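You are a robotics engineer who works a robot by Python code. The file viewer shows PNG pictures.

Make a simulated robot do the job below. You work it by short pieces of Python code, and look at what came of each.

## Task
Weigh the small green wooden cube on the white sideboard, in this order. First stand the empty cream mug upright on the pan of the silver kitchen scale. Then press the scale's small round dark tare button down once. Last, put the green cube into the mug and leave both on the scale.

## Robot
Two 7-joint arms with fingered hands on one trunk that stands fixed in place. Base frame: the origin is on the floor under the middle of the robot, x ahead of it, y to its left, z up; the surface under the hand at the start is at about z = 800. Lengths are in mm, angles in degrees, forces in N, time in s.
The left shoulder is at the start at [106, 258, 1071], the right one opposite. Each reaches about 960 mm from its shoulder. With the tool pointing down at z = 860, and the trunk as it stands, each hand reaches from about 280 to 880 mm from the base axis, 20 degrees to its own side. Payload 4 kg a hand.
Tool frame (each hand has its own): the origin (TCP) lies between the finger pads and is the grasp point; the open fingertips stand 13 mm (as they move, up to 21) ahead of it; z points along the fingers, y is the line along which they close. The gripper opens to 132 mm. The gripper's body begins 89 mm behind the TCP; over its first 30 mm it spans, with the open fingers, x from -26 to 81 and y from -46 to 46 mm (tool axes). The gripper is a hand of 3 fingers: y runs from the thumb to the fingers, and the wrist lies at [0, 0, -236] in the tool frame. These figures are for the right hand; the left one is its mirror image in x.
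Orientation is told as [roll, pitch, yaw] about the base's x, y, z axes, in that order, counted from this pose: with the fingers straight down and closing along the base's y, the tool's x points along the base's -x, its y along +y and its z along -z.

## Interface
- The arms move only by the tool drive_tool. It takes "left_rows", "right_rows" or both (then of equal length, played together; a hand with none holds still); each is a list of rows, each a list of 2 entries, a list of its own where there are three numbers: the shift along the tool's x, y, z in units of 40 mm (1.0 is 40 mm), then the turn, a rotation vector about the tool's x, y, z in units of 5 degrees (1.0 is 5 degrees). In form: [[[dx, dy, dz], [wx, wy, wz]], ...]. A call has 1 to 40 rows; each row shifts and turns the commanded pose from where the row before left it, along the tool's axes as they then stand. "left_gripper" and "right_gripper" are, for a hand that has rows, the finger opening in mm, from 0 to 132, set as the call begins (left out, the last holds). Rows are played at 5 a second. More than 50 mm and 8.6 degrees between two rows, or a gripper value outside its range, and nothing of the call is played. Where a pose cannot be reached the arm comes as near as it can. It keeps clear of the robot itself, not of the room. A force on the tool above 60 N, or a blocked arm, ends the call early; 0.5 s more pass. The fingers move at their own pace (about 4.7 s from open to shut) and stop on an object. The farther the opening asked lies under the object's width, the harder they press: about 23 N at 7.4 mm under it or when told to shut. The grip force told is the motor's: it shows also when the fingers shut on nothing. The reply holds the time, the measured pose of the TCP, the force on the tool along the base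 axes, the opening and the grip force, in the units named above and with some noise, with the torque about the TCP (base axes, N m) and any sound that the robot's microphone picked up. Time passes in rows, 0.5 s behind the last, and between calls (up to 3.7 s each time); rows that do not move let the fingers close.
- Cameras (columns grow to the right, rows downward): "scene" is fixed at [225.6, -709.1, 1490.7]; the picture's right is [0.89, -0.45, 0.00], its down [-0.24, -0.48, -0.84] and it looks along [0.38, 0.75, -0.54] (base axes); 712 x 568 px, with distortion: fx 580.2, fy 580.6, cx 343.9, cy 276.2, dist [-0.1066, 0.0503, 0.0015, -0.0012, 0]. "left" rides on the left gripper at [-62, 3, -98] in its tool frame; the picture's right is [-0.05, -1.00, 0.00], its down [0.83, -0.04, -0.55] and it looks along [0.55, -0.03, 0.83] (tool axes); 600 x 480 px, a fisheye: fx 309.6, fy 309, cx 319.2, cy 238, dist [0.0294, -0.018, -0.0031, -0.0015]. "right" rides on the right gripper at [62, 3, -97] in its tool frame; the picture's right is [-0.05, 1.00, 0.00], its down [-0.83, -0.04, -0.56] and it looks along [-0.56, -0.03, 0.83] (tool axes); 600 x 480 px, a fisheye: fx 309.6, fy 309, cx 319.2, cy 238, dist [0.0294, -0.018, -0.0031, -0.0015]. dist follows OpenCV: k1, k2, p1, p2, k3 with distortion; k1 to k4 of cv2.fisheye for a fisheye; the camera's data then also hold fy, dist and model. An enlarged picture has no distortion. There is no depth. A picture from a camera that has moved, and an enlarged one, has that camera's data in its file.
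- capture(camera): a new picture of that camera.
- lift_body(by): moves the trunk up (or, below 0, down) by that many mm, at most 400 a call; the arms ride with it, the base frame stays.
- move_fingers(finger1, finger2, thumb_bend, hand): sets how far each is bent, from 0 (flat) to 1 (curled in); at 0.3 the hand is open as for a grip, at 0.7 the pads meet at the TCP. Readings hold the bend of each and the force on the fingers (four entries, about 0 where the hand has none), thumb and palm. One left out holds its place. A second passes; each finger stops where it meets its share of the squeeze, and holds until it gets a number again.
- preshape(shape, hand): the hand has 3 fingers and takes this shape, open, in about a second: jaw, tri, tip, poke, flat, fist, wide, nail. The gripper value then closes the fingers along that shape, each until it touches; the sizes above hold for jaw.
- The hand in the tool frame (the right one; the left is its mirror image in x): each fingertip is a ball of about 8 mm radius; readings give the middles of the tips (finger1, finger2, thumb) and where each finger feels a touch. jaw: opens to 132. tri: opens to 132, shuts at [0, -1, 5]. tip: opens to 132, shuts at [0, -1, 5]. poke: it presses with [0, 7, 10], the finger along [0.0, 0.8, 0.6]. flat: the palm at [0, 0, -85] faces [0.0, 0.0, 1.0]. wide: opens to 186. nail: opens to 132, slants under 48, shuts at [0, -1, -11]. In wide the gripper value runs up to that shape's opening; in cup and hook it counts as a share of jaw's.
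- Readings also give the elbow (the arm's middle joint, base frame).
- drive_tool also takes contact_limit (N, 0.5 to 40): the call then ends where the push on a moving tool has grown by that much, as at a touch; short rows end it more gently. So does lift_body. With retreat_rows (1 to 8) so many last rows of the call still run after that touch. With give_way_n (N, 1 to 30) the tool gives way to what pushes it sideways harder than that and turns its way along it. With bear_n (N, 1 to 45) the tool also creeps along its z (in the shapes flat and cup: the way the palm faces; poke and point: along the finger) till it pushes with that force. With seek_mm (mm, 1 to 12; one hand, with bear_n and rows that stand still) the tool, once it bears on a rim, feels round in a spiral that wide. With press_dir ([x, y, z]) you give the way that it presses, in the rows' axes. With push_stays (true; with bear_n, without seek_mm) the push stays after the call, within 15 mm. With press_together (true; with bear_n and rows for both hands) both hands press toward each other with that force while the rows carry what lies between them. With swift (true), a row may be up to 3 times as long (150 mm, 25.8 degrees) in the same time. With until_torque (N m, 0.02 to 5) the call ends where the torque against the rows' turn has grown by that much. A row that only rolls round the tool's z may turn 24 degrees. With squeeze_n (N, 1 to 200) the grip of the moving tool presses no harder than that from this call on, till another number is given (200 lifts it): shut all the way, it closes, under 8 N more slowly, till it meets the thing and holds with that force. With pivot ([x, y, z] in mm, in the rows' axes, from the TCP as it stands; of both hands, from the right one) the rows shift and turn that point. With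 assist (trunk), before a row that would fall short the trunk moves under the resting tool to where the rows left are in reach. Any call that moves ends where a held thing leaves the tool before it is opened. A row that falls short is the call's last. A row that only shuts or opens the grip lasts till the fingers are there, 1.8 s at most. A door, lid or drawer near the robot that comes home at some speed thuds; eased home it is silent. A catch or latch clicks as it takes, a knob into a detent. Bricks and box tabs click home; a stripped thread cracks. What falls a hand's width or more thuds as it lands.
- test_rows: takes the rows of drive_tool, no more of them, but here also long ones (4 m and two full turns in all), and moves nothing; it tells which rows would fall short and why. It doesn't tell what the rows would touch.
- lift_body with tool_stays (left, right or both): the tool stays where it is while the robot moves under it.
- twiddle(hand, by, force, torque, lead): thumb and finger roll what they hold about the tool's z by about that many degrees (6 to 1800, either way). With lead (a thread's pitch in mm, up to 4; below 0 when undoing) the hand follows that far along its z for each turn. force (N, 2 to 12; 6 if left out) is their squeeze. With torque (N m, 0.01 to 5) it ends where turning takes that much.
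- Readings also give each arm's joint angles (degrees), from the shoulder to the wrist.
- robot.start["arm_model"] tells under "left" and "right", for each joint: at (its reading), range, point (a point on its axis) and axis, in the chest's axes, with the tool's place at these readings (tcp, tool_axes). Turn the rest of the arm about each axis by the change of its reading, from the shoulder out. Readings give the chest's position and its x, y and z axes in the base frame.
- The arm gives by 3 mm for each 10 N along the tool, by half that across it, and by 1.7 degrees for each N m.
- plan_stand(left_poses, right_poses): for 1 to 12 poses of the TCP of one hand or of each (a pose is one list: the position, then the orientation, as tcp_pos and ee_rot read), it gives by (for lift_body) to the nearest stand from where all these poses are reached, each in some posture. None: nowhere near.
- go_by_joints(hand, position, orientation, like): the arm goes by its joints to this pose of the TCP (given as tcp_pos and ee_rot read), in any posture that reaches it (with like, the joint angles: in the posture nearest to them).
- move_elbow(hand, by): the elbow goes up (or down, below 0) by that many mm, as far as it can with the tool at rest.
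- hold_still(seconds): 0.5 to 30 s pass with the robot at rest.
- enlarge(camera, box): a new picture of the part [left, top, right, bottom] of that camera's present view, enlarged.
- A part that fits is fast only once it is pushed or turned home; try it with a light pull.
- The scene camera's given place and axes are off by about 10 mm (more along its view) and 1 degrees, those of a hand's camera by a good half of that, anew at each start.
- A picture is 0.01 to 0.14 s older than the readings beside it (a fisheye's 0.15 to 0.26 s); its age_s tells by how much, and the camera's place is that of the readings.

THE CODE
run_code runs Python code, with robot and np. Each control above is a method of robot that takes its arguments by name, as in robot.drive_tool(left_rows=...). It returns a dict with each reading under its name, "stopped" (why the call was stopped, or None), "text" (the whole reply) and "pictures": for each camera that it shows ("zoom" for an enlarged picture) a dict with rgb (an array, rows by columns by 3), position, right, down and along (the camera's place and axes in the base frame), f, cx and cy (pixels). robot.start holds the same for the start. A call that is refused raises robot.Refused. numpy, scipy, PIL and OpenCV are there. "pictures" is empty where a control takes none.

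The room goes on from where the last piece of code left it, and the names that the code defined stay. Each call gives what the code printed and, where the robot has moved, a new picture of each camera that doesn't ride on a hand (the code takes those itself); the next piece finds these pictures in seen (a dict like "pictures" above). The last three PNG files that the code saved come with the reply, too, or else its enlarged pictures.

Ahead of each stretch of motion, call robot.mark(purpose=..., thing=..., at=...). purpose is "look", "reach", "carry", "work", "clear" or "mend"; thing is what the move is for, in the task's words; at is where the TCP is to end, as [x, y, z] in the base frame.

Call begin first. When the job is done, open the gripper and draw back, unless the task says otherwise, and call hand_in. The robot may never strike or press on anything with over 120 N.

Request:
begin()

```text
The code runs in /workdir/runs/start0.
time_s: 0.0
left_tcp_pos: [602.5, 243.0, 1119.1]
left_ee_rot: [0.0, 0.1, 0.1]
left_force: [0.1, 0.1, 0.0]
left_moment: [0.0, 0.02, -0.04]
left_gripper_width: 131.8
left_finger_force: 0.0
left_shape: jaw
left_bend: [0.3, 0.3, 0.3]
left_finger forces: [0.0, 0.0, 0.0, 0.0, 0.1, 0.1]
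left_fingertips: [[-11.6, 73.4, 4.3], [12.3, 74.5, 4.7], [0.0, -75.1, 4.8]]
left_joint angles: [132.3, 44.7, -79.3, 96.0, 112.7, -115.3, 148.2]
left_elbow: [341.6, 474.5, 1190.8]
right_tcp_pos: [637.5, -233.1, 1144.6]
right_ee_rot: [0.1, 0.0, 0.0]
right_force: [-0.2, 0.2, -0.6]
right_moment: [-0.02, -0.01, 0.01]
right_gripper_width: 131.9
right_finger_force: 0.0
right_shape: jaw
right_bend: [0.3, 0.3, 0.3]
right_finger forces: [0.0, 0.0, 0.0, 0.0, 0.0, 0.0]
right_fingertips: [[12.0, 74.9, 5.6], [-12.4, 74.2, 4.7], [-0.2, -74.6, 3.8]]
right_joint angles: [136.2, 37.9, -83.7, 84.5, 112.3, -115.3, -37.0]
right_elbow: [356.8, -442.2, 1217.1]
trunk travel left (down, up): [-121.0, 340.0]
chest position: [73.3, 1.3, 1082.5]
chest axes: [[0.9552, 0.0003, -0.2959], [-0.0004, 1.0, -0.0001], [0.2959, 0.0002, 0.9552]]
at 0 s; pictures: scene
```

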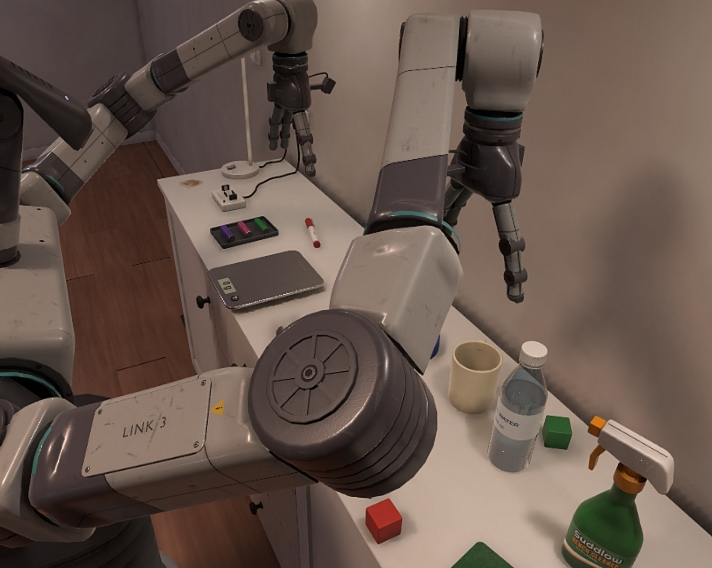

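```python
from PIL import Image
import json
def save(p,name):
    Image.fromarray(np.asarray(p['rgb']).astype('uint8')).save(name)
print(robot.start.keys())
print(robot.start['arm_model'])
L=robot.capture(camera='left'); R=robot.capture(camera='right')
L0=L['pictures']['left'];R0=R['pictures']['right'];S0=robot.start['pictures']['scene']
for p in (L0,R0,S0): print({k:v for k,v in p.items() if k!='rgb'})
def up(p,name,s=2):
    im=Image.fromarray(np.asarray(p['rgb']).astype('uint8')); im.resize((im.width*s,im.height*s),Image.LANCZOS).save(name)
up(L0,'l.png');up(R0,'r.png');up(S0,'s.png')
```

```text
dict_keys(['stopped', 'text', 'time_s', 'left_tcp_pos', 'left_ee_rot', 'left_force', 'left_moment', 'left_gripper_width', 'left_finger_force', 'left_shape', 'left_bend', 'left_finger forces', 'left_fingertips', 'left_joint angles', 'left_elbow', 'right_tcp_pos', 'right_ee_rot', 'right_force', 'right_moment', 'right_gripper_width', 'right_finger_force', 'right_shape', 'right_bend', 'right_finger forces', 'right_fingertips', 'right_joint angles', 'right_elbow', 'trunk travel left (down, up)', 'chest position', 'chest axes', 'pictures', 'arm_model'])
{'left': {'at': [132.29, 44.74, -79.34, 96.02, 112.7, -115.29, 148.18], 'range': [[-66.0, 170.0], [-23.0, 147.0], [-147.0, 147.0], [2.0, 144.0], [-164.0, 164.0], [-115.0, 115.0], [-172.0, 172.0]], 'point': [[33.7, 184.5, -0.4], [33.7, 258.0, -0.3], [87.0, 329.8, 48.7], [223.3, 475.1, 182.1], [279.9, 403.3, 264.8], [415.5, 243.2, 420.8], [432.0, 243.2, 368.3]], 'axis': [[0.0, -1.0, -0.0001], [-0.6771, -0.0001, 0.7359], [-0.5227, -0.7039, -0.4811], [0.7612, -0.1312, -0.6351], [-0.3269, 0.7681, -0.5506], [-0.8104, -0.5276, -0.2547], [-0.2999, 0.0001, 0.954]], 'slides': [False, False, False, False, False, False, False], 'tcp': [486.4,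 243.2, 195.3], 'tool_axes': [[-0.954, -0.0003, -0.2999], [-0.0003, 1.0, -0.0002], [0.2999, -0.0001, -0.954]]}, 'right': {'at': [136.19, 37.89, -83.71, 84.51, 112.34, -115.28, -37.04], 'range': [[-66.0, 170.0], [-23.0, 147.0], [-147.0, 147.0], [2.0, 144.0], [-164.0, 164.0], [-115.0, 115.0], [-172.0, 172.0]], 'point': [[33.7, -184.8, -0.4], [33.7, -258.3, -0.4], [89.1, -320.9, 57.9], [228.9, -442.2, 210.4], [291.5, -377.8, 294.8], [440.1, -234.2, 455.0], [456.7, -234.2, 402.5]], 'axis': [[0.0, -1.0, -0.0001], [0.7256, 0.0001, -0.6881], [0.5431, -0.6142, 0.5726], [-0.7675, -0.0865, 0.6352], [0.391, 0.722, 0.5708], [0.7616, -0.602, 0.2399], [0.3003, -0.0001, -0.9538]], 'slides': [False, False, False, False, False, False, False], 'tcp': [511.1, -234.2, 229.5], 'tool_axes': [[-0.9538, -0.0003, -0.3003], [-0.0003, 1.0, -0.0002], [0.3003, -0.0001, -0.9538]]}}
{'position': array([ 665.3,  247.6, 1215.3]), 'right': array([ 5.300e-02, -9.986e-01,  7.000e-04]), 'down': array([-0.8293, -0.0436,  0.557 ]), 'along': array([-0.5562, -0.03  , -0.8305]), 'f': 309.6, 'cx': 319.2, 'cy': 238.0, 'fy': 309.0, 'dist': array([ 0.0294, -0.018 , -0.0031, -0.0015]), 'model': 'fisheye', 'age_s': 0.201}
{'position': array([ 574.2, -230.6, 1242.4]), 'right': array([ 5.060e-02,  9.987e-01, -4.000e-04]), 'down': array([ 0.8313, -0.0419,  0.5542]), 'along': array([ 0.5535, -0.0284, -0.8324]), 'f': 309.6, 'cx': 319.2, 'cy': 238.0, 'fy': 309.0, 'dist': array([ 0.0294, -0.018 , -0.0031, -0.0015]), 'model': 'fisheye', 'age_s': 0.249}
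{'position': array([ 225.6, -709.1, 1490.7]), 'right': array([ 0.8934, -0.4493,  0.    ]), 'down': array([-0.2412, -0.4795, -0.8438]), 'along': array([ 0.3791,  0.7538, -0.5367]), 'f': 580.2, 'cx': 343.9, 'cy': 276.2, 'fy': 580.6, 'dist': array([-0.1066,  0.0503,  0.0015, -0.0012,  0.    ]), 'model': 'radial', 'age_s': 0.093}
at 0 s; pictures: l.png, r.png, s.png
```

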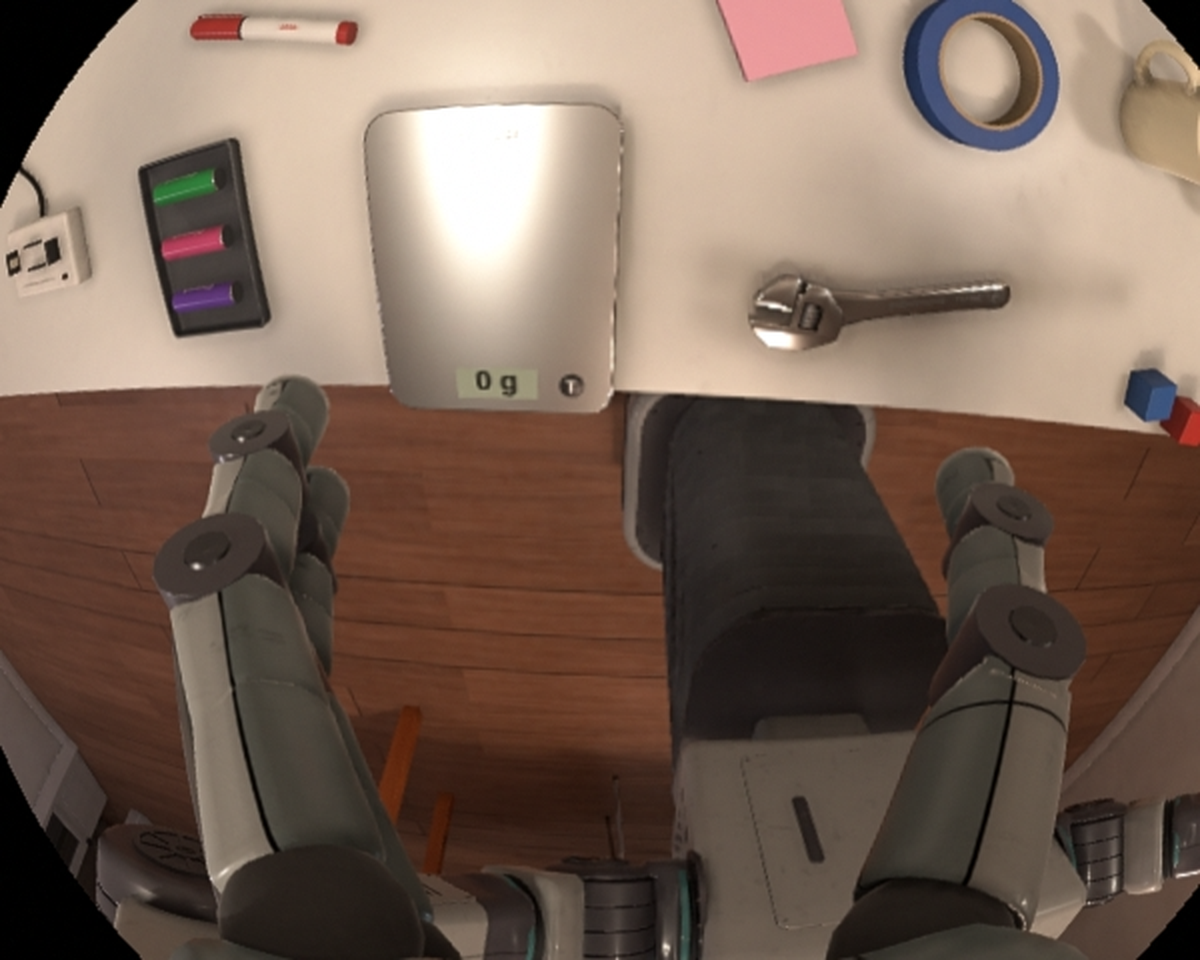

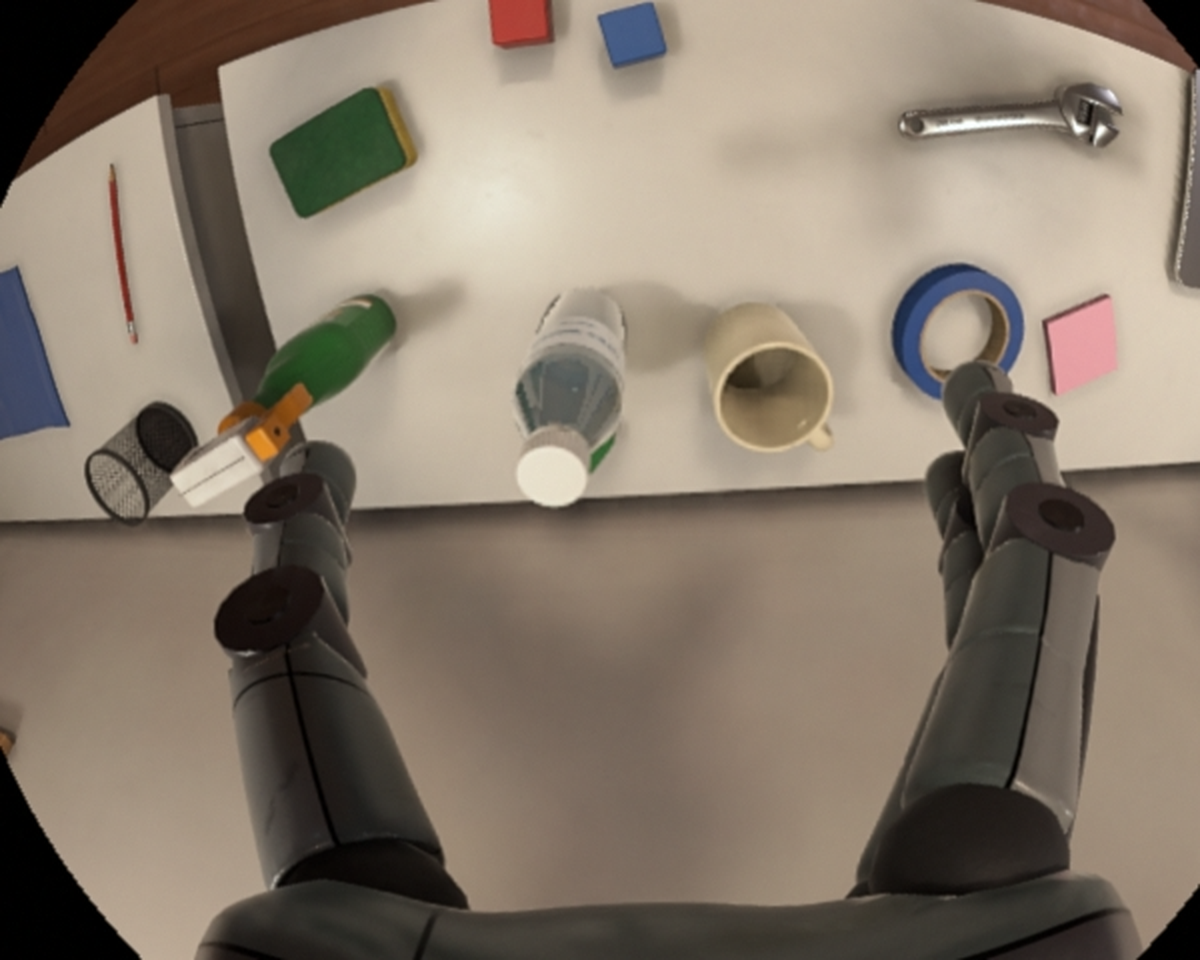

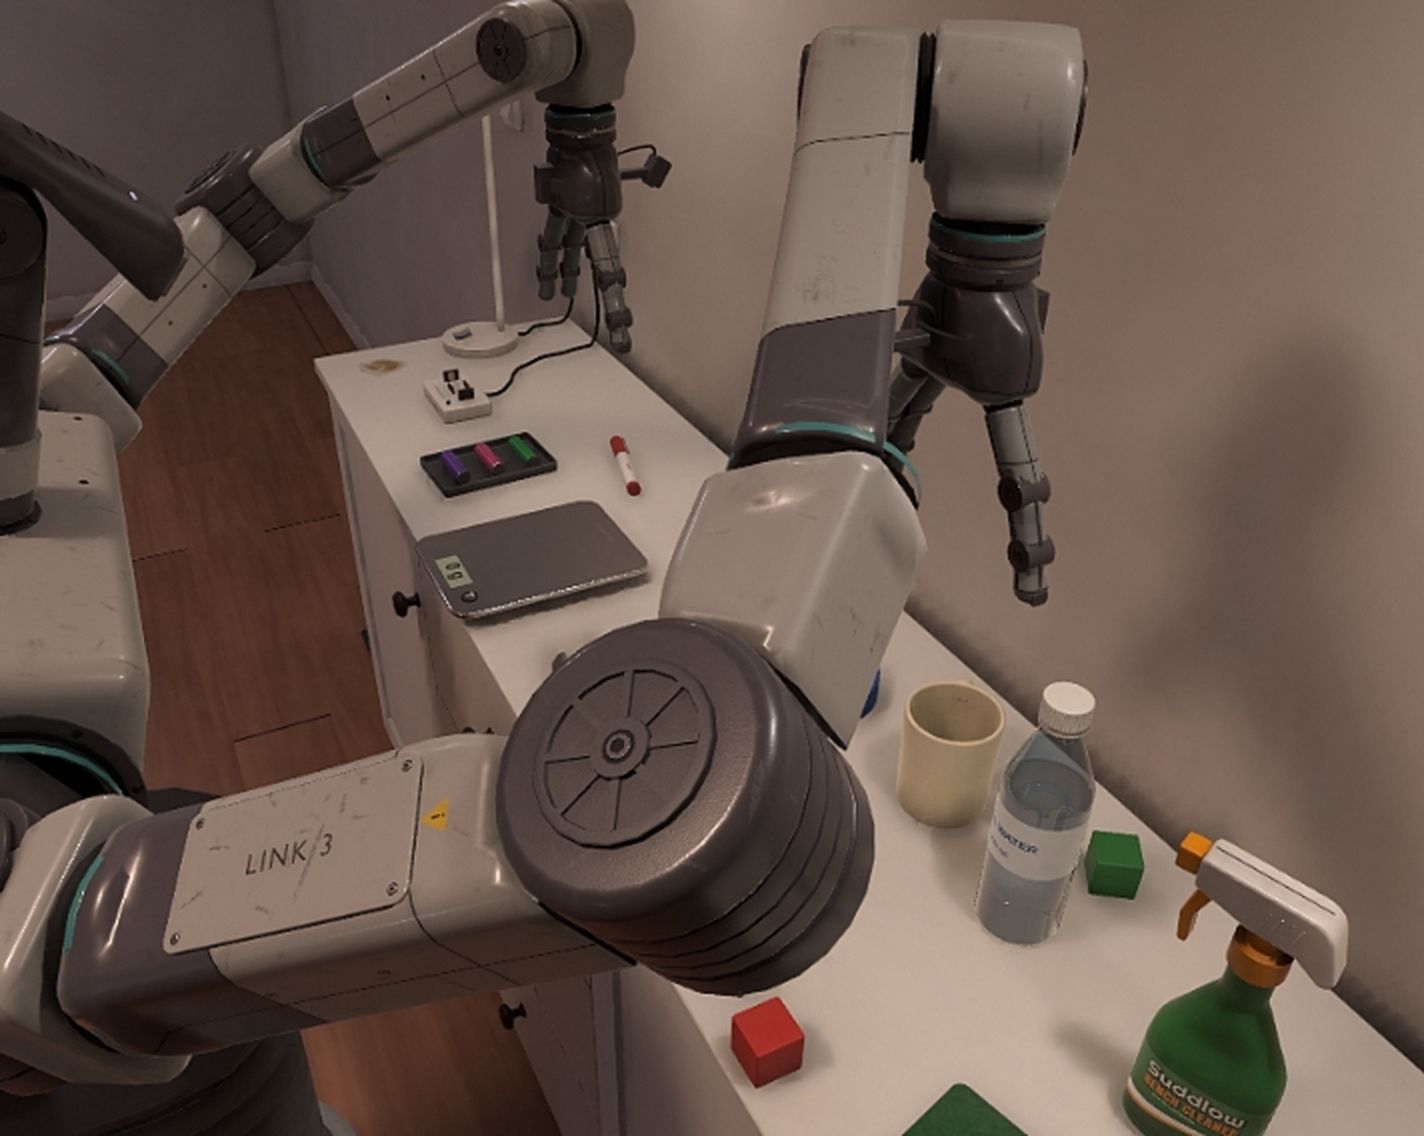

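```python
import cv2
from scipy.spatial.transform import Rotation as Rot
def ray(p,u,v):
    K=np.array([[p['f'],0,p['cx']],[0,p.get('fy',p['f']),p['cy']],[0,0,1.]])
    pt=np.array([[[u,v]]],float)
    m=p.get('model')
    if m=='fisheye': xy=cv2.fisheye.undistortPoints(pt,K,np.array(p['dist'],float))[0,0]
    elif 'dist' in p and p['dist'] is not None: xy=cv2.undistortPoints(pt,K,np.array(p['dist'],float))[0,0]
    else: xy=np.array([(u-p['cx'])/p['f'],(v-p['cy'])/p.get('fy',p['f'])])
    d=xy[0]*np.array(p['right'])+xy[1]*np.array(p['down'])+np.array(p['along'])
    return np.array(p['position'],float),d/np.linalg.norm(d)
def onz(p,u,v,z):
    o,d=ray(p,u,v); return o+d*(z-o[2])/d[2]
def proj(p,X):
    X=np.atleast_2d(np.array(X,float))-p['position']
    c=np.stack([X@p['right'],X@p['down'],X@p['along']],1)
    K=np.array([[p['f'],0,p['cx']],[0,p.get('fy',p['f']),p['cy']],[0,0,1.]])
    if p.get('model')=='fisheye':
        return cv2.fisheye.projectPoints(c[None],np.zeros(3),np.zeros(3),K,np.array(p['dist'],float))[0][0]
    d=np.array(p['dist'],float) if p.get('dist') is not None else np.zeros(5)
    return cv2.projectPoints(c,np.zeros(3),np.zeros(3),K,d)[0][:,0]
def tri(*obs):
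    A=np.zeros((3,3));b=np.zeros(3);rs=[]
    for p,u,v in obs:
        o,d=ray(p,u,v);M=np.eye(3)-np.outer(d,d);A+=M;b+=M@o;rs.append((o,M))
    X=np.linalg.solve(A,b)
    return X.round(1),[round(float(np.linalg.norm(M@(X-o))),1) for o,M in rs]
np.set_printoptions(precision=1,suppress=True)
Z1=robot.enlarge(camera='scene',box=[435,325,595,485])['pictures']['zoom']
Z2=robot.enlarge(camera='scene',box=[195,225,335,335])['pictures']['zoom']
Z3=robot.enlarge(camera='right',box=[240,120,440,280])['pictures']['zoom']
for z in (Z1,Z2,Z3): print(z['rgb'].shape,{k:v for k,v in z.items() if k!='rgb'})
```

```text
(571, 712, 3) {'position': array([ 225.6, -709.1, 1490.7]), 'right': array([ 0.9, -0.4,  0. ]), 'down': array([-0.2, -0.5, -0.8]), 'along': array([ 0.4,  0.8, -0.5]), 'f': 1995.9, 'cx': -247.1, 'cy': -168.2, 'age_s': 0.093}
(571, 712, 3) {'position': array([ 225.6, -709.1, 1490.7]), 'right': array([ 0.9, -0.4,  0. ]), 'down': array([-0.2, -0.5, -0.8]), 'along': array([ 0.4,  0.8, -0.5]), 'f': 2929.2, 'cx': 756.6, 'cy': 266.5, 'age_s': 0.093}
(600, 600, 3) {'position': array([ 574.2, -230.6, 1242.4]), 'right': array([ 0.1,  1. , -0. ]), 'down': array([ 0.8, -0. ,  0.6]), 'along': array([ 0.6, -0. , -0.8]), 'f': 852.1, 'cx': 233.2, 'cy': 418.2, 'age_s': 0.249}
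at 0 s; pictures: 004_zoom.png, 005_zoom.png, 006_zoom.png
```

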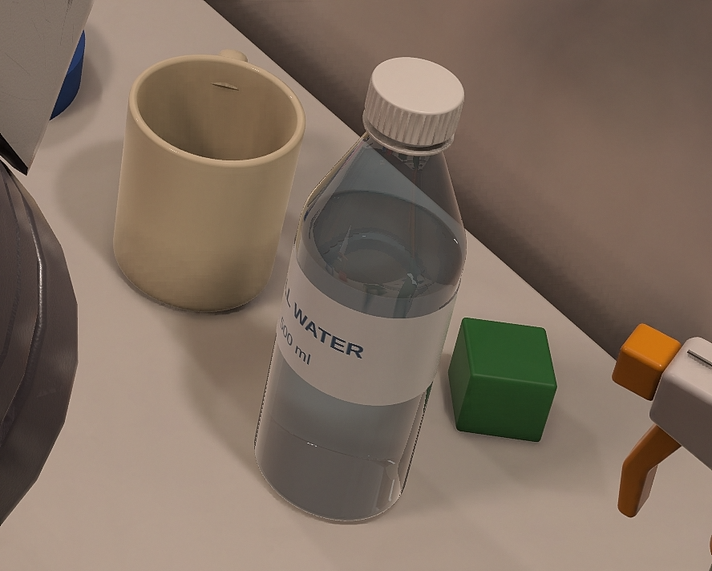

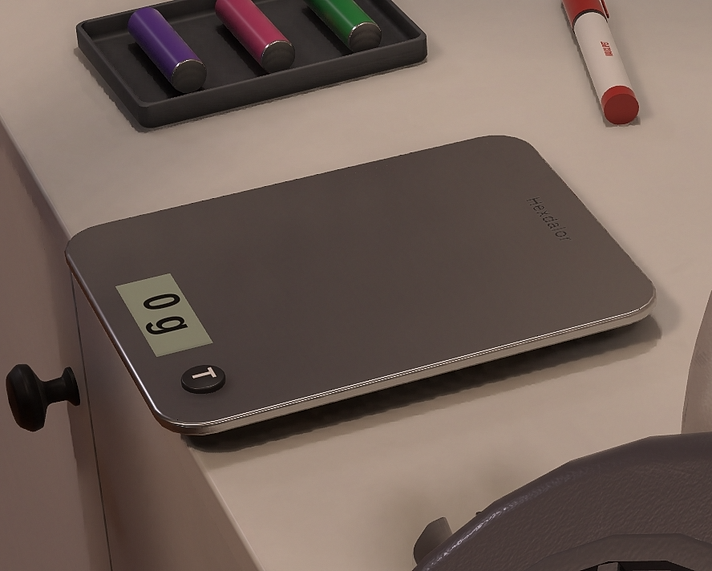

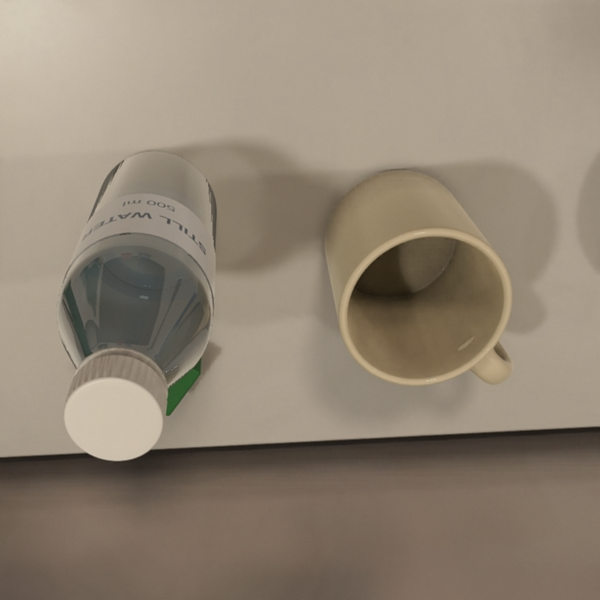

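```python
Z4=robot.enlarge(camera='left',box=[160,35,340,215])['pictures']['zoom']
Z5=robot.enlarge(camera='left',box=[440,0,600,160])['pictures']['zoom']
print('cap',tri((Z1,417,86),(Z3,113,419)))
print('mugrim',tri((Z1,216.5,110),(Z3,426,307)))
print('button',tri((Z2,203,377),(L0,571/2,384/2)))
print('red cube', )
for z in (800,):
  print('cube bottom',onz(Z1,457,430,z),onz(Z1,540,441,z),onz(Z1,448,372,z))
  print('wall edge R',onz(Z3,0,457,z),onz(Z3,600,427,z),'S',onz(Z1,205,0,z),onz(Z1,612,358,z))
  print('front edge L',onz(L0,50,196,z),onz(L0,450,202,z))
for z in (825,830,835):
  print('cube top',[onz(Z1,u,v,z) for u,v in [(463,318),(546,327),(557,386),(470,376)]])
```

```text
cap (array([ 738.7, -281.4,  984.7]), [4.4, 4.4])
mugrim (array([ 767.3, -142.3,  853.7]), [3.0, 3.0])
button (array([468.6, 286.1, 802. ]), [1.0, 1.0])
red cube
cube bottom [ 769.7 -314.1  800. ] [ 797.6 -334.9  800. ] [ 789.8 -287.   800. ]
wall edge R [ 890.8 -397.   800. ] [886.6 -16.  800. ] S [863.3 -14.1 800. ] [ 862.5 -314.2  800. ]
front edge L [457.9 759.4 800. ] [466.9  29.  800. ]
cube top [array([ 798. , -281.2,  825. ]), array([ 827.2, -301.9,  825. ]), array([ 805.9, -329.5,  825. ]), array([ 776.3, -308.3,  825. ])]
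cube top [array([ 793.7, -284.4,  830. ]), array([ 822.7, -305. ,  830. ]), array([ 801.5, -332.3,  830. ]), array([ 772.2, -311.3,  830. ])]
cube top [array([ 789.4, -287.6,  835. ]), array([ 818.2, -308.1,  835. ]), array([ 797.2, -335.2,  835. ]), array([ 768. , -314.3,  835. ])]
at 0 s; pictures: 007_zoom.png, 008_zoom.png
```

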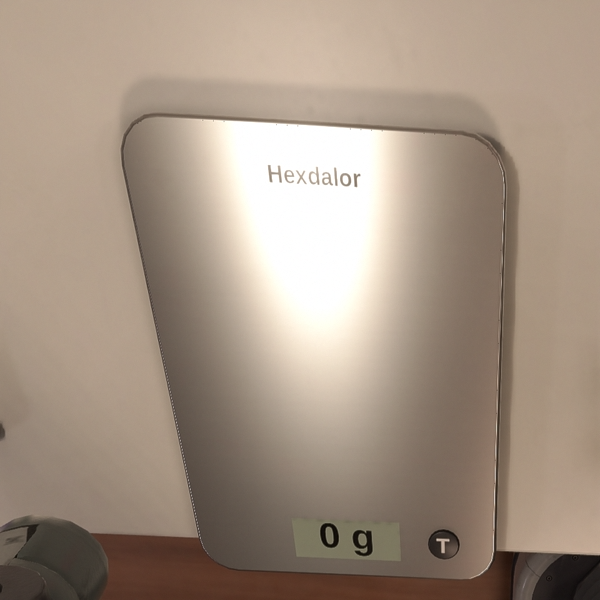

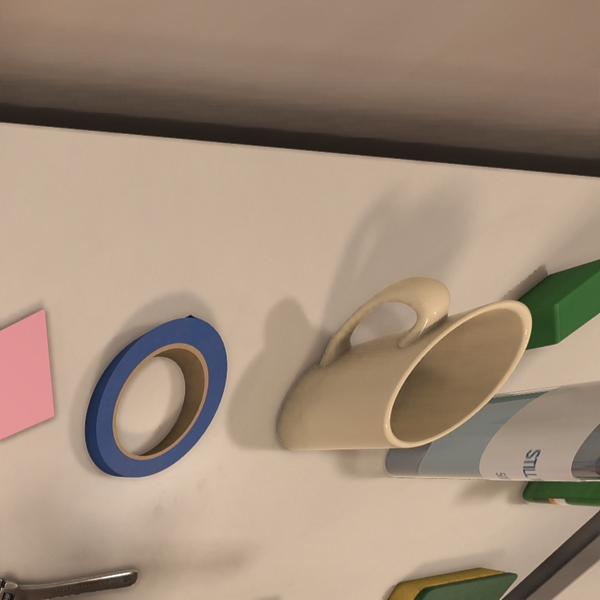

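```python
Z6=robot.enlarge(camera='right',box=[430,25,600,205])['pictures']['zoom']
Z7=robot.enlarge(camera='left',box=[345,0,535,190])['pictures']['zoom']
Z8=robot.enlarge(camera='right',box=[125,0,345,130])['pictures']['zoom']
```

```text
at 0 s; pictures: 009_zoom.png, 010_zoom.png, 011_zoom.png
```

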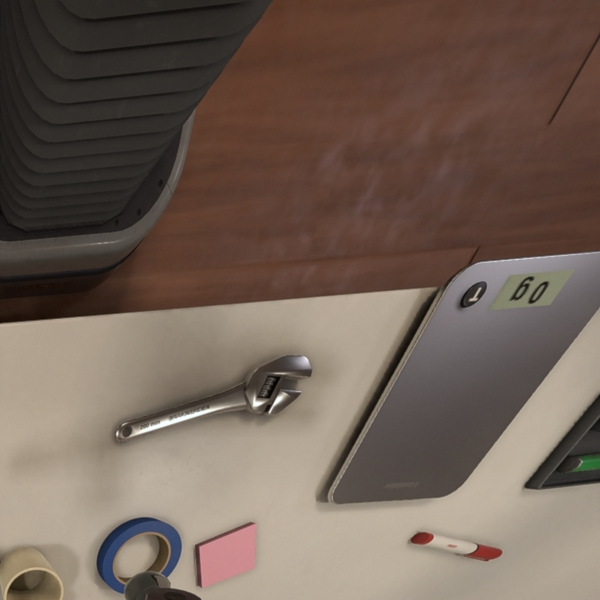

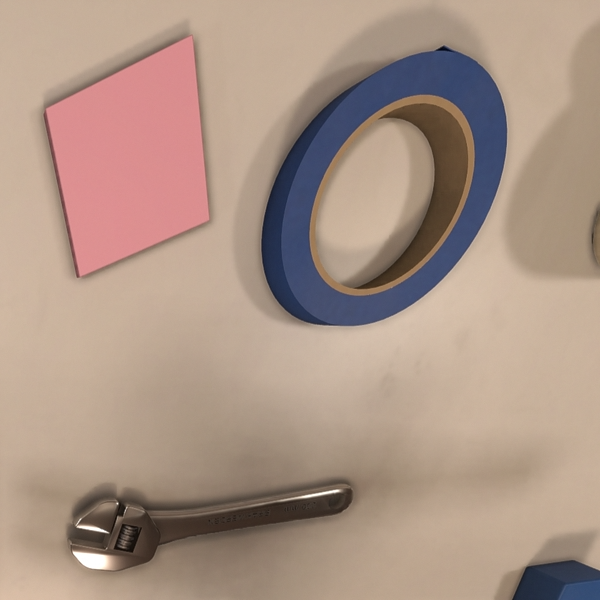

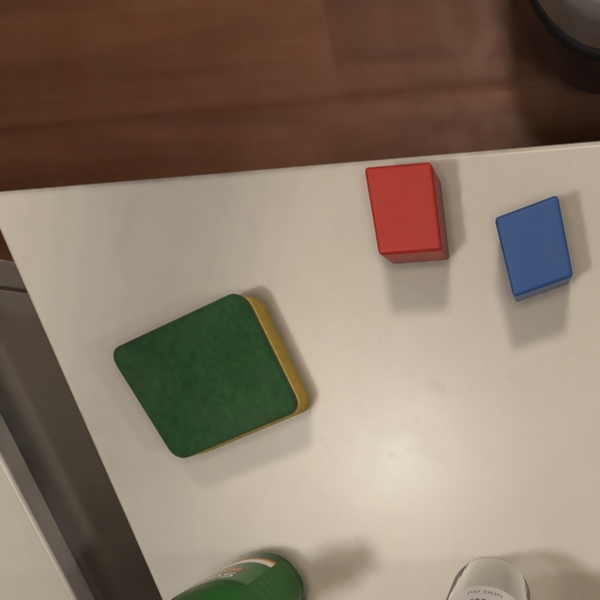

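```python
Z9=robot.enlarge(camera='scene',box=[350,470,520,568])['pictures']['zoom']
Z10=robot.enlarge(camera='scene',box=[420,150,570,315])['pictures']['zoom']
Z11=robot.enlarge(camera='scene',box=[230,40,380,190])['pictures']['zoom']
```

```text
at 0 s; pictures: 012_zoom.png, 013_zoom.png, 014_zoom.png
```

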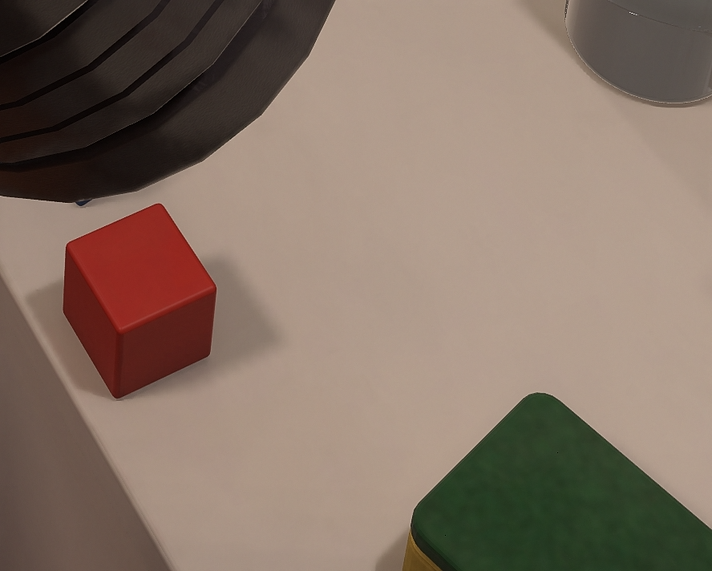

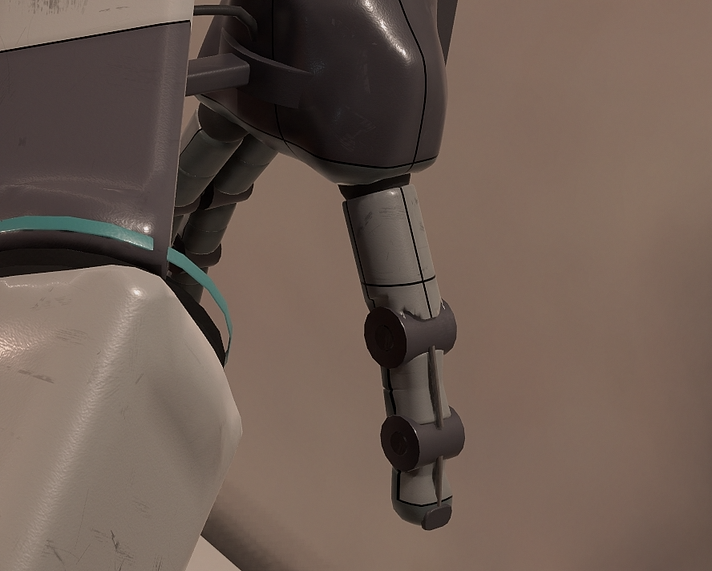

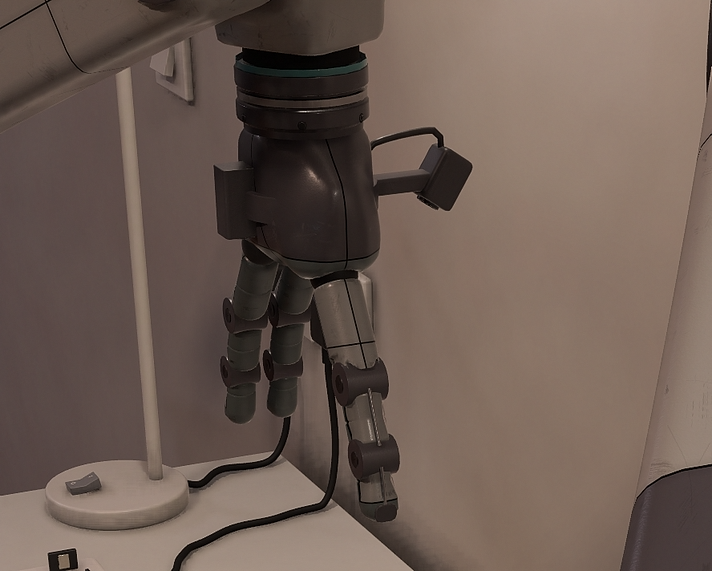

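```python
from scipy.optimize import least_squares
R0m=np.diag([-1.,1,-1])
def toolR(rpy): return Rot.from_euler('xyz',rpy,degrees=True).as_matrix()@R0m
st=robot.start
def tipsw(r,h): return np.array(r[h+'_tcp_pos'])+np.array(r[h+'_fingertips'])@toolR(r[h+'_ee_rot']).T
tl=tipsw(st,'left');tr=tipsw(st,'right');print(tl,tr)
print(proj(Z11,tl),proj(Z10,tr))
F={
'button':[('S',Z2,203,377),('L',Z4,443,545),('R',Z6,475,294)],
'd1':[('S',Z2,116,287),('L',Z4,297,557),('R',Z6,574,270)],
'd2':[('S',Z2,170,273),('L',Z4,291,518),('R',Z6,549,306)],
'd3':[('S',Z2,213,342),('L',Z4,399,522),('R',Z6,491,310)],
'd4':[('S',Z2,157,357),('L',Z4,401,561),('R',Z6,511,276)],
'p1':[('L',Z7,47,108),('R',Z6,255,568)],
'p2':[('L',Z7,192,36),('R',Z6,202,588)],
'p3':[('L',Z7,210,221),('R',Z6,199,545)],
'p4':[('L',Z7,80,277),('R',Z6,256,523)],
'r1':[('S',Z9,66,243),('R',Z8,431,163)],
'r2':[('S',Z9,161,202),('R',Z8,441,250)],
'r3':[('S',Z9,217,287),('R',Z8,379,253)],
'r4':[('S',Z9,119,333),('R',Z8,366,167)],
'cap':[('S',Z1,417,86),('R',Z3,113,419)],
'rim':[('S',Z1,216.5,110),('R',Z3,426,307),('L',Z5,457,373)],
'mark':[('S',Z2,621,106),('R',Z6,413,539)],
}
known=[('S',Z11,282,402,tl[0]),('S',Z11,240,408,tl[1]),('S',Z11,378,503,tl[2]),('S',Z10,421,505,tr[2])]
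def adj(p,c):
    q=dict(p);Rm=Rot.from_rotvec(np.radians(c[3:])).as_matrix()
    q['position']=np.array(p['position'])+c[:3]
    for k in('right','down','along'): q[k]=Rm@np.array(p[k])
    return q
names=list(F);ci={'S':0,'L':1,'R':2}
X0=np.array([tri(*[(p,u,v) for c,p,u,v in F[n]])[0] for n in names])
def res(x):
    C=x[:18].reshape(3,6);X=x[18:].reshape(-1,3);r=[]
    for n,P in zip(names,X):
        for c,p,u,v in F[n]:
            o,d=ray(adj(p,C[ci[c]]),u,v);w=(P-o)/np.linalg.norm(P-o)
            r+=list((w-d)/(0.0015 if n not in('mark','rim') else 0.003))
    for c,p,u,v,P in known:
        o,d=ray(adj(p,C[ci[c]]),u,v);w=(P-o)/np.linalg.norm(P-o);r+=list((w-d)/0.003)
    r+=list(C[0]/[8,8,8,.7,.7,.7])+list(C[1]/[3.5,3.5,3.5,.4,.4,.4])+list(C[2]/[3.5,3.5,3.5,.4,.4,.4])
    return np.array(r)
sol=least_squares(res,np.r_[np.zeros(18),X0.ravel()])
C=sol.x[:18].reshape(3,6);print(np.round(C,2).tolist(),sol.cost)
for n,a,b in zip(names,X0,sol.x[18:].reshape(-1,3)):print(n,a,b)
```

```text
[[ 614.   316.4 1114.8]
 [ 590.1  317.5 1114.4]
 [ 602.6  167.9 1114.3]] [[ 625.5 -158.2 1139.1]
 [ 649.9 -158.9 1140. ]
 [ 637.7 -307.7 1140.7]]
[[285.2 378.1]
 [241.7 385.1]
 [380.5 477.2]] [[120.3 270.9]
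 [174.2 256.5]
 [405.9 448.1]]
[[8.02, 16.39, -0.17, -0.01, -0.8, 0.32], [2.51, 0.2, 0.92, 0.11, -0.3, -0.15], [-2.33, 2.14, 5.08, 0.17, 0.37, 0.0]] 11.300032270610574
button [472.5 286.4 804.1] [476.7 286.4 815.8]
d1 [460.1 372.2 802.4] [464.3 370.6 814.3]
d2 [484.6 372.9 802.2] [488.5 371.1 814.5]
d3 [485.1 311.8 803.6] [489.5 310.8 816.3]
d4 [460.8 311.5 803.2] [465.3 310.7 815.5]
p1 [763.  208.5 803.5] [761.9 210.7 810.2]
p2 [792.8 139.  803.7] [791.4 141.9 809.4]
p3 [722.3 108.5 802.9] [721.8 111.8 807.9]
p4 [693.5 178.7 802.5] [692.9 181.5 808.1]
r1 [ 477.3 -285.3  800.2] [ 480.3 -281.3  829. ]
r2 [ 514.4 -285.3  799.5] [ 515.7 -281.2  828.9]
r3 [ 513.9 -322.3  800.9] [ 515.4 -316.3  829.6]
r4 [ 476.9 -322.   800.3] [ 480.  -316.2  828.5]
cap [ 738.7 -281.4  984.7] [ 728.1 -276.6 1006.7]
rim [ 750.  -156.5  880.8] [ 749.4 -148.2  891.6]
mark [749.8 486.8 758.1] [728.8 428.1 807.5]
at 0 s; pictures: none, as the robot has not moved
```

```python
cS=lambda p:adj(p,C[0]);cL=lambda p:adj(p,C[1]);cR=lambda p:adj(p,C[2])
z=797
print('cube bottom',[onz(cS(Z1),u,v,z) for u,v in[(457,430),(540,441),(448,372)]])
print('cube top',[onz(cS(Z1),u,v,z+35) for u,v in [(463,318),(546,327),(557,386),(470,376)]])
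print('cube R',[onz(cR(Z3),u,v,z+35) for u,v in [(200,376),(168,416)]],onz(cR(Z3),201,358,z))
print('back edge R',onz(cR(Z3),0,457,z),onz(cR(Z3),600,427,z),'S',onz(cS(Z1),205,0,z),onz(cS(Z1),612,358,z),'L',onz(cL(Z5),0,122,z),onz(cL(Z5),600,177,z))
print('scale',[onz(cL(Z4),u,v,815) for u,v in [(115,112),(508,134),(494,580),(207,568)]])
print('scale',[onz(cS(Z2),u,v,815) for u,v in [(57,235),(517,130),(665,307),(170,433)]])
def circ(c,r,n=60):
    a=np.linspace(0,2*np.pi,n);return np.c_[c[0]+r*np.cos(a),c[1]+r*np.sin(a),np.full(n,c[2])]
def fitc(obs,x0):
    def f(x):
        return [np.linalg.norm(onz(p,u,v,x[2])[:2]-x[:2])-x[3] for p,pts in obs for u,v in pts]
    s=least_squares(f,x0);return s.x,np.abs(s.fun).max()
print('rim',fitc([(cS(Z1),[(128,100),(305,120),(205,55),(230,167),(150,139),(280,157),(150,68),(275,76)]),(cR(Z3),[(340,318),(512,297),(435,229),(415,385),(365,368),(490,248),(370,254),(485,358)]),(cL(Z5),[(385,425),(532,320),(510,300),(405,447),(440,334),(480,409)])],[750,-148,890,41]))
print('cap',fitc([(cS(Z1),[(371,80),(464,92),(412,57),(422,115)]),(cR(Z3),[(64,418),(163,419),(113,377),(115,461)])],[728,-276,1006,16]))
print('bottle base',[onz(cS(Z1),u,v,z+3) for u,v in[(255,452),(330,523),(402,492),(280,503)]],[onz(cR(Z3),u,v,z+3) for u,v in[(155,151),(120,162),(200,170)]])
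print('handle',tri((cS(Z1),233,54),(cR(Z3),494,370),(cL(Z5),438,300)))
```

```text
cube bottom [array([ 793.3, -288.7,  797. ]), array([ 822.2, -309.5,  797. ]), array([ 813.8, -260.9,  797. ])]
cube top [array([ 813.4, -261.2,  832. ]), array([ 843.2, -281.6,  832. ]), array([ 821.7, -309.4,  832. ]), array([ 791.6, -288.7,  832. ])]
cube R [array([ 814.8, -258.6,  832. ]), array([ 840.7, -279.2,  832. ])] [ 822.7 -259.7  797. ]
back edge R [ 889.5 -395.6  797. ] [886.   -9.3 797. ] S [887.8  17.7 797. ] [ 888.8 -287.6  797. ] L [883.3 196.1 797. ] [ 883.2 -266.1  797. ]
scale [array([671.2, 423.9, 815. ]), array([671.9, 256.6, 815. ]), array([455.4, 256.8, 815. ]), array([454.8, 423.4, 815. ])]
scale [array([453.1, 422.1, 815. ]), array([671.3, 423.2, 815. ]), array([669.9, 255.4, 815. ]), array([454. , 255.8, 815. ])]
rim (array([ 749.2, -149.3,  892.5,   39.7]), np.float64(3.211823410791638))
cap (array([ 728.8, -276.4, 1007.3,   17.1]), np.float64(0.832612191748531))
bottle base [array([ 702.2, -261.2,  800. ]), array([ 706.8, -305.2,  800. ]), array([ 745.4, -306. ,  800. ]), array([ 694.4, -287.8,  800. ])] [array([ 696.9, -274.6,  800. ]), array([ 701.6, -293.5,  800. ]), array([ 708. , -251.9,  800. ])]
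handle (array([ 789. , -111.2,  883.1]), [2.8, 1.3, 2.3])
at 0 s; pictures: none, as the robot has not moved
```

```python
from PIL import ImageDraw
def overlay(p,polys,name,s=1,pts=()):
    im=Image.fromarray(np.asarray(p['rgb']).astype('uint8'));im=im.resize((int(im.width*s),int(im.height*s)),Image.LANCZOS);d=ImageDraw.Draw(im)
    cols=['red','cyan','yellow','lime','magenta','orange']
    for i,P in enumerate(polys):
        q=(proj(p,P)+.5)*s-.5;d.line([tuple(a) for a in q],fill=cols[i%6],width=1)
    for P in pts:
        u,v=(proj(p,P)[0]+.5)*s-.5;d.ellipse([u-2,v-2,u+2,v+2],fill='red')
    im.save(name)
Z12=robot.enlarge(camera='scene',box=[330,0,650,320])['pictures']['zoom']
Z13=robot.enlarge(camera='scene',box=[530,400,712,568])['pictures']['zoom']
Z14=robot.enlarge(camera='right',box=[70,125,220,275])['pictures']['zoom']
T=np.array(st['right_tcp_pos']);Rr=toolR(st['right_ee_rot'])
def rect(x0,x1,y0,y1,z): return np.array([[x0,y0,z],[x1,y0,z],[x1,y1,z],[x0,y1,z],[x0,y0,z]])
pol=[rect(-26,26,-46,46,-89),circ([0,0,-140],32),circ([0,0,-180],32),circ([0,0,-190],45),circ([0,0,-236],45),np.array([[0,-75,4],[0,-72,-25],[0,-58,-55],[0,-35,-95]])]
overlay(cS(Z12),[T+P@Rr.T for P in pol],'a.png',1.6,pts=[T+Rr@np.array([0,0,-236])])
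save(Z13,'b.png');save(Z14,'c.png')
```

```text
at 0 s; pictures: a.png, b.png, c.png
```

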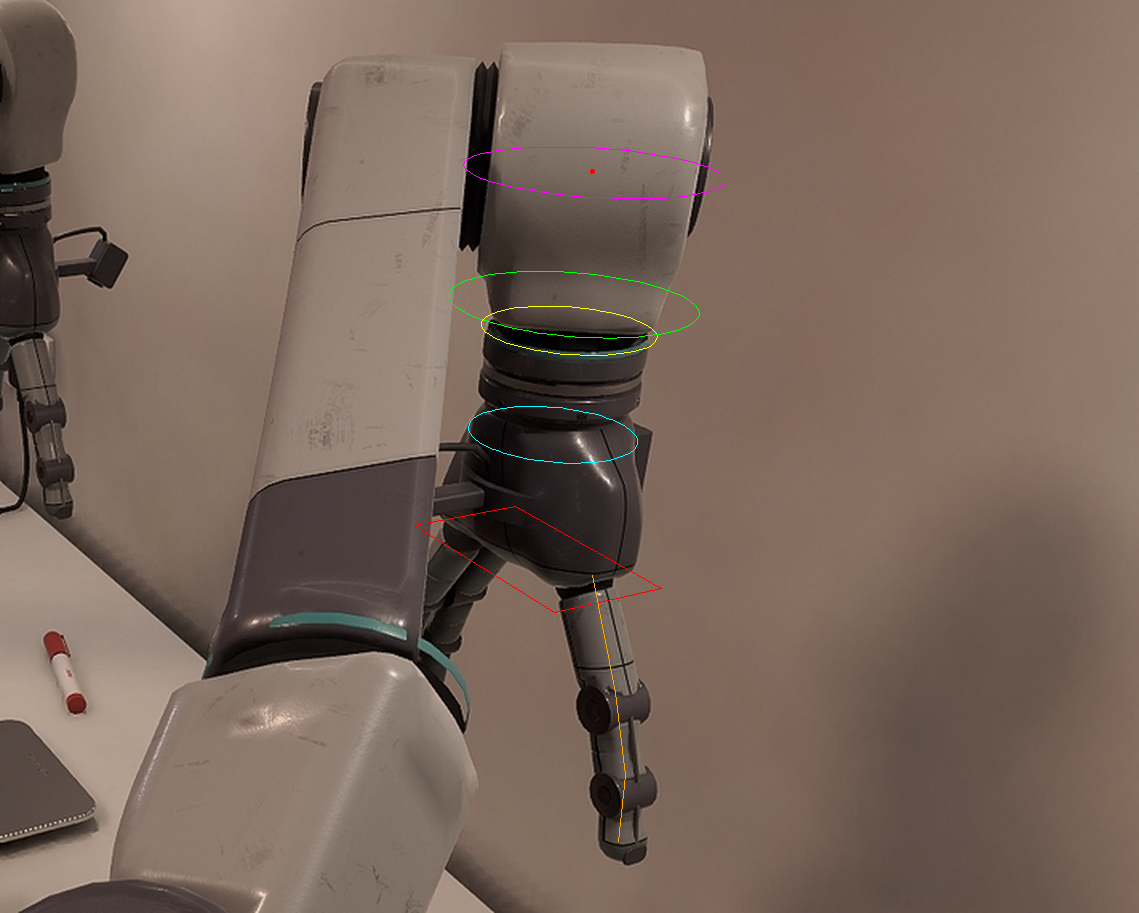

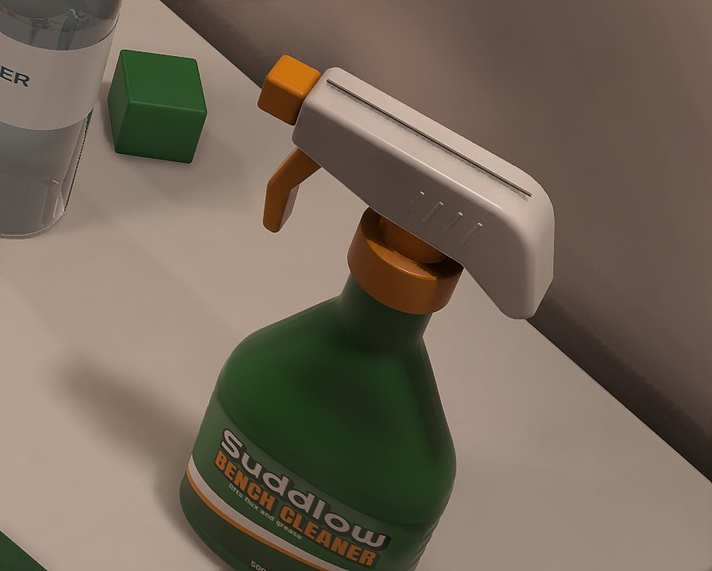

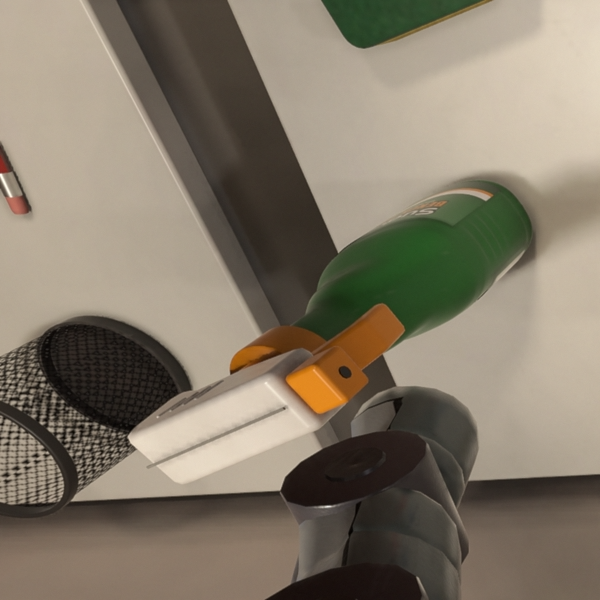

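```python
print('spray',tri((cS(Z13),328,81),(cR(Z14),286,408)),tri((cS(Z13),531,196),(cR(Z14),147,466)))
AM=st['arm_model']
def chest(r):
    A=np.array(r['chest axes']).T; U,_,V=np.linalg.svd(A); return np.array(r['chest position']),U@V
def fk(h,q,r=st):
    m=AM[h];c,A=chest(r)
    Rm=np.eye(3);t=np.zeros(3);P=[];AX=[]
    for i in range(7):
        p=np.array(m['point'][i]);a=np.array(m['axis'][i]);a/=np.linalg.norm(a)
        P.append(c+A@(Rm@p+t));AX.append(A@Rm@a)
        Ri=Rot.from_rotvec(a*np.radians(q[i]-m['at'][i])).as_matrix()
        t=Rm@(p-Ri@p)+t;Rm=Rm@Ri
    TA=np.array(m['tool_axes']).T
    return c+A@(Rm@np.array(m['tcp'])+t),A@Rm@TA,np.array(P),np.array(AX)
for h in('left','right'):
    T,Rm,P,AX=fk(h,st[h+'_joint angles']);print(T,np.round(Rm,3).tolist());print(P);print(np.round(AX,2).tolist())
    print(np.linalg.norm(P[3]-P[1]),np.linalg.norm(P[5]-P[3]))
def rpy(Rm): return Rot.from_matrix(Rm@R0m).as_euler('xyz',degrees=True)
def ori(cam_az,tilt_x=0,tilt_y=0):
    # tool x points to azimuth cam_az; the wrist leans toward tool +x by tilt_x, toward tool +y by tilt_y
    Rm=Rot.from_euler('z',cam_az-180,degrees=True).as_matrix()@R0m
    return Rm@Rot.from_euler('y',-tilt_x,degrees=True).as_matrix()@Rot.from_euler('x',tilt_y,degrees=True).as_matrix()
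print(ori(180,20,0)@[0,0,-236],ori(180,0,20)@[0,0,-236])
for poses in ([[749,-149,870,*rpy(ori(223,15))],[575,335,890,*rpy(ori(223,15))],[575,335,950,*rpy(ori(223,15))]],[[749,-149,870,*rpy(ori(223,0))],[575,335,890,*rpy(ori(223,0))]],[[817,-285,835,*rpy(ori(145,20,15))]]):
    print(robot.plan_stand(right_poses=[[float(a) for a in p] for p in poses])['text'])
```

```text
spray (array([ 699.9, -427.5, 1021.4]), [0.6, 0.6]) (array([ 722.6, -490.2, 1018.4]), [0.6, 0.6])
[ 595.6  244.4 1125.5] [[-1.0, -0.001, 0.005], [-0.0, 1.0, -0.0], [-0.005, -0.0, -1.0]]
[[ 105.3  185.8 1072.1]
 [ 105.3  259.3 1072.2]
 [ 170.7  331.1 1103.3]
 [ 340.4  476.3 1190.4]
 [ 418.9  404.5 1252.8]
 [ 594.5  244.5 1361.8]
 [ 594.7  244.4 1306.8]]
[[0.0, -1.0, 0.0], [-0.43, -0.0, 0.9], [-0.64, -0.7, -0.31], [0.54, -0.13, -0.83], [-0.47, 0.77, -0.43], [-0.85, -0.53, -0.0], [-0.0, 0.0, 1.0]]
341.10163956526657 384.3125550902546
[ 629.6 -233.  1150.7] [[-1.0, 0.001, 0.005], [0.001, 1.0, -0.001], [-0.005, -0.001, -1.0]]
[[ 105.4 -183.5 1072.2]
 [ 105.5 -257.  1072.2]
 [ 175.6 -319.6 1111.5]
 [ 354.3 -440.8 1215.8]
 [ 439.1 -376.4 1278. ]
 [ 628.3 -232.8 1387.1]
 [ 628.7 -232.9 1332.1]]
[[0.0, -1.0, 0.0], [0.49, 0.0, -0.87], [0.69, -0.61, 0.39], [-0.55, -0.09, 0.83], [0.54, 0.72, 0.43], [0.8, -0.6, 0.0], [0.01, -0.0, -1.0]]
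341.11418790064323 384.317168271975
[-80.7   0.  221.8] [  0.   80.7 221.8]
by: None
by: None
by: -100.0
at 0 s; pictures: scene
```

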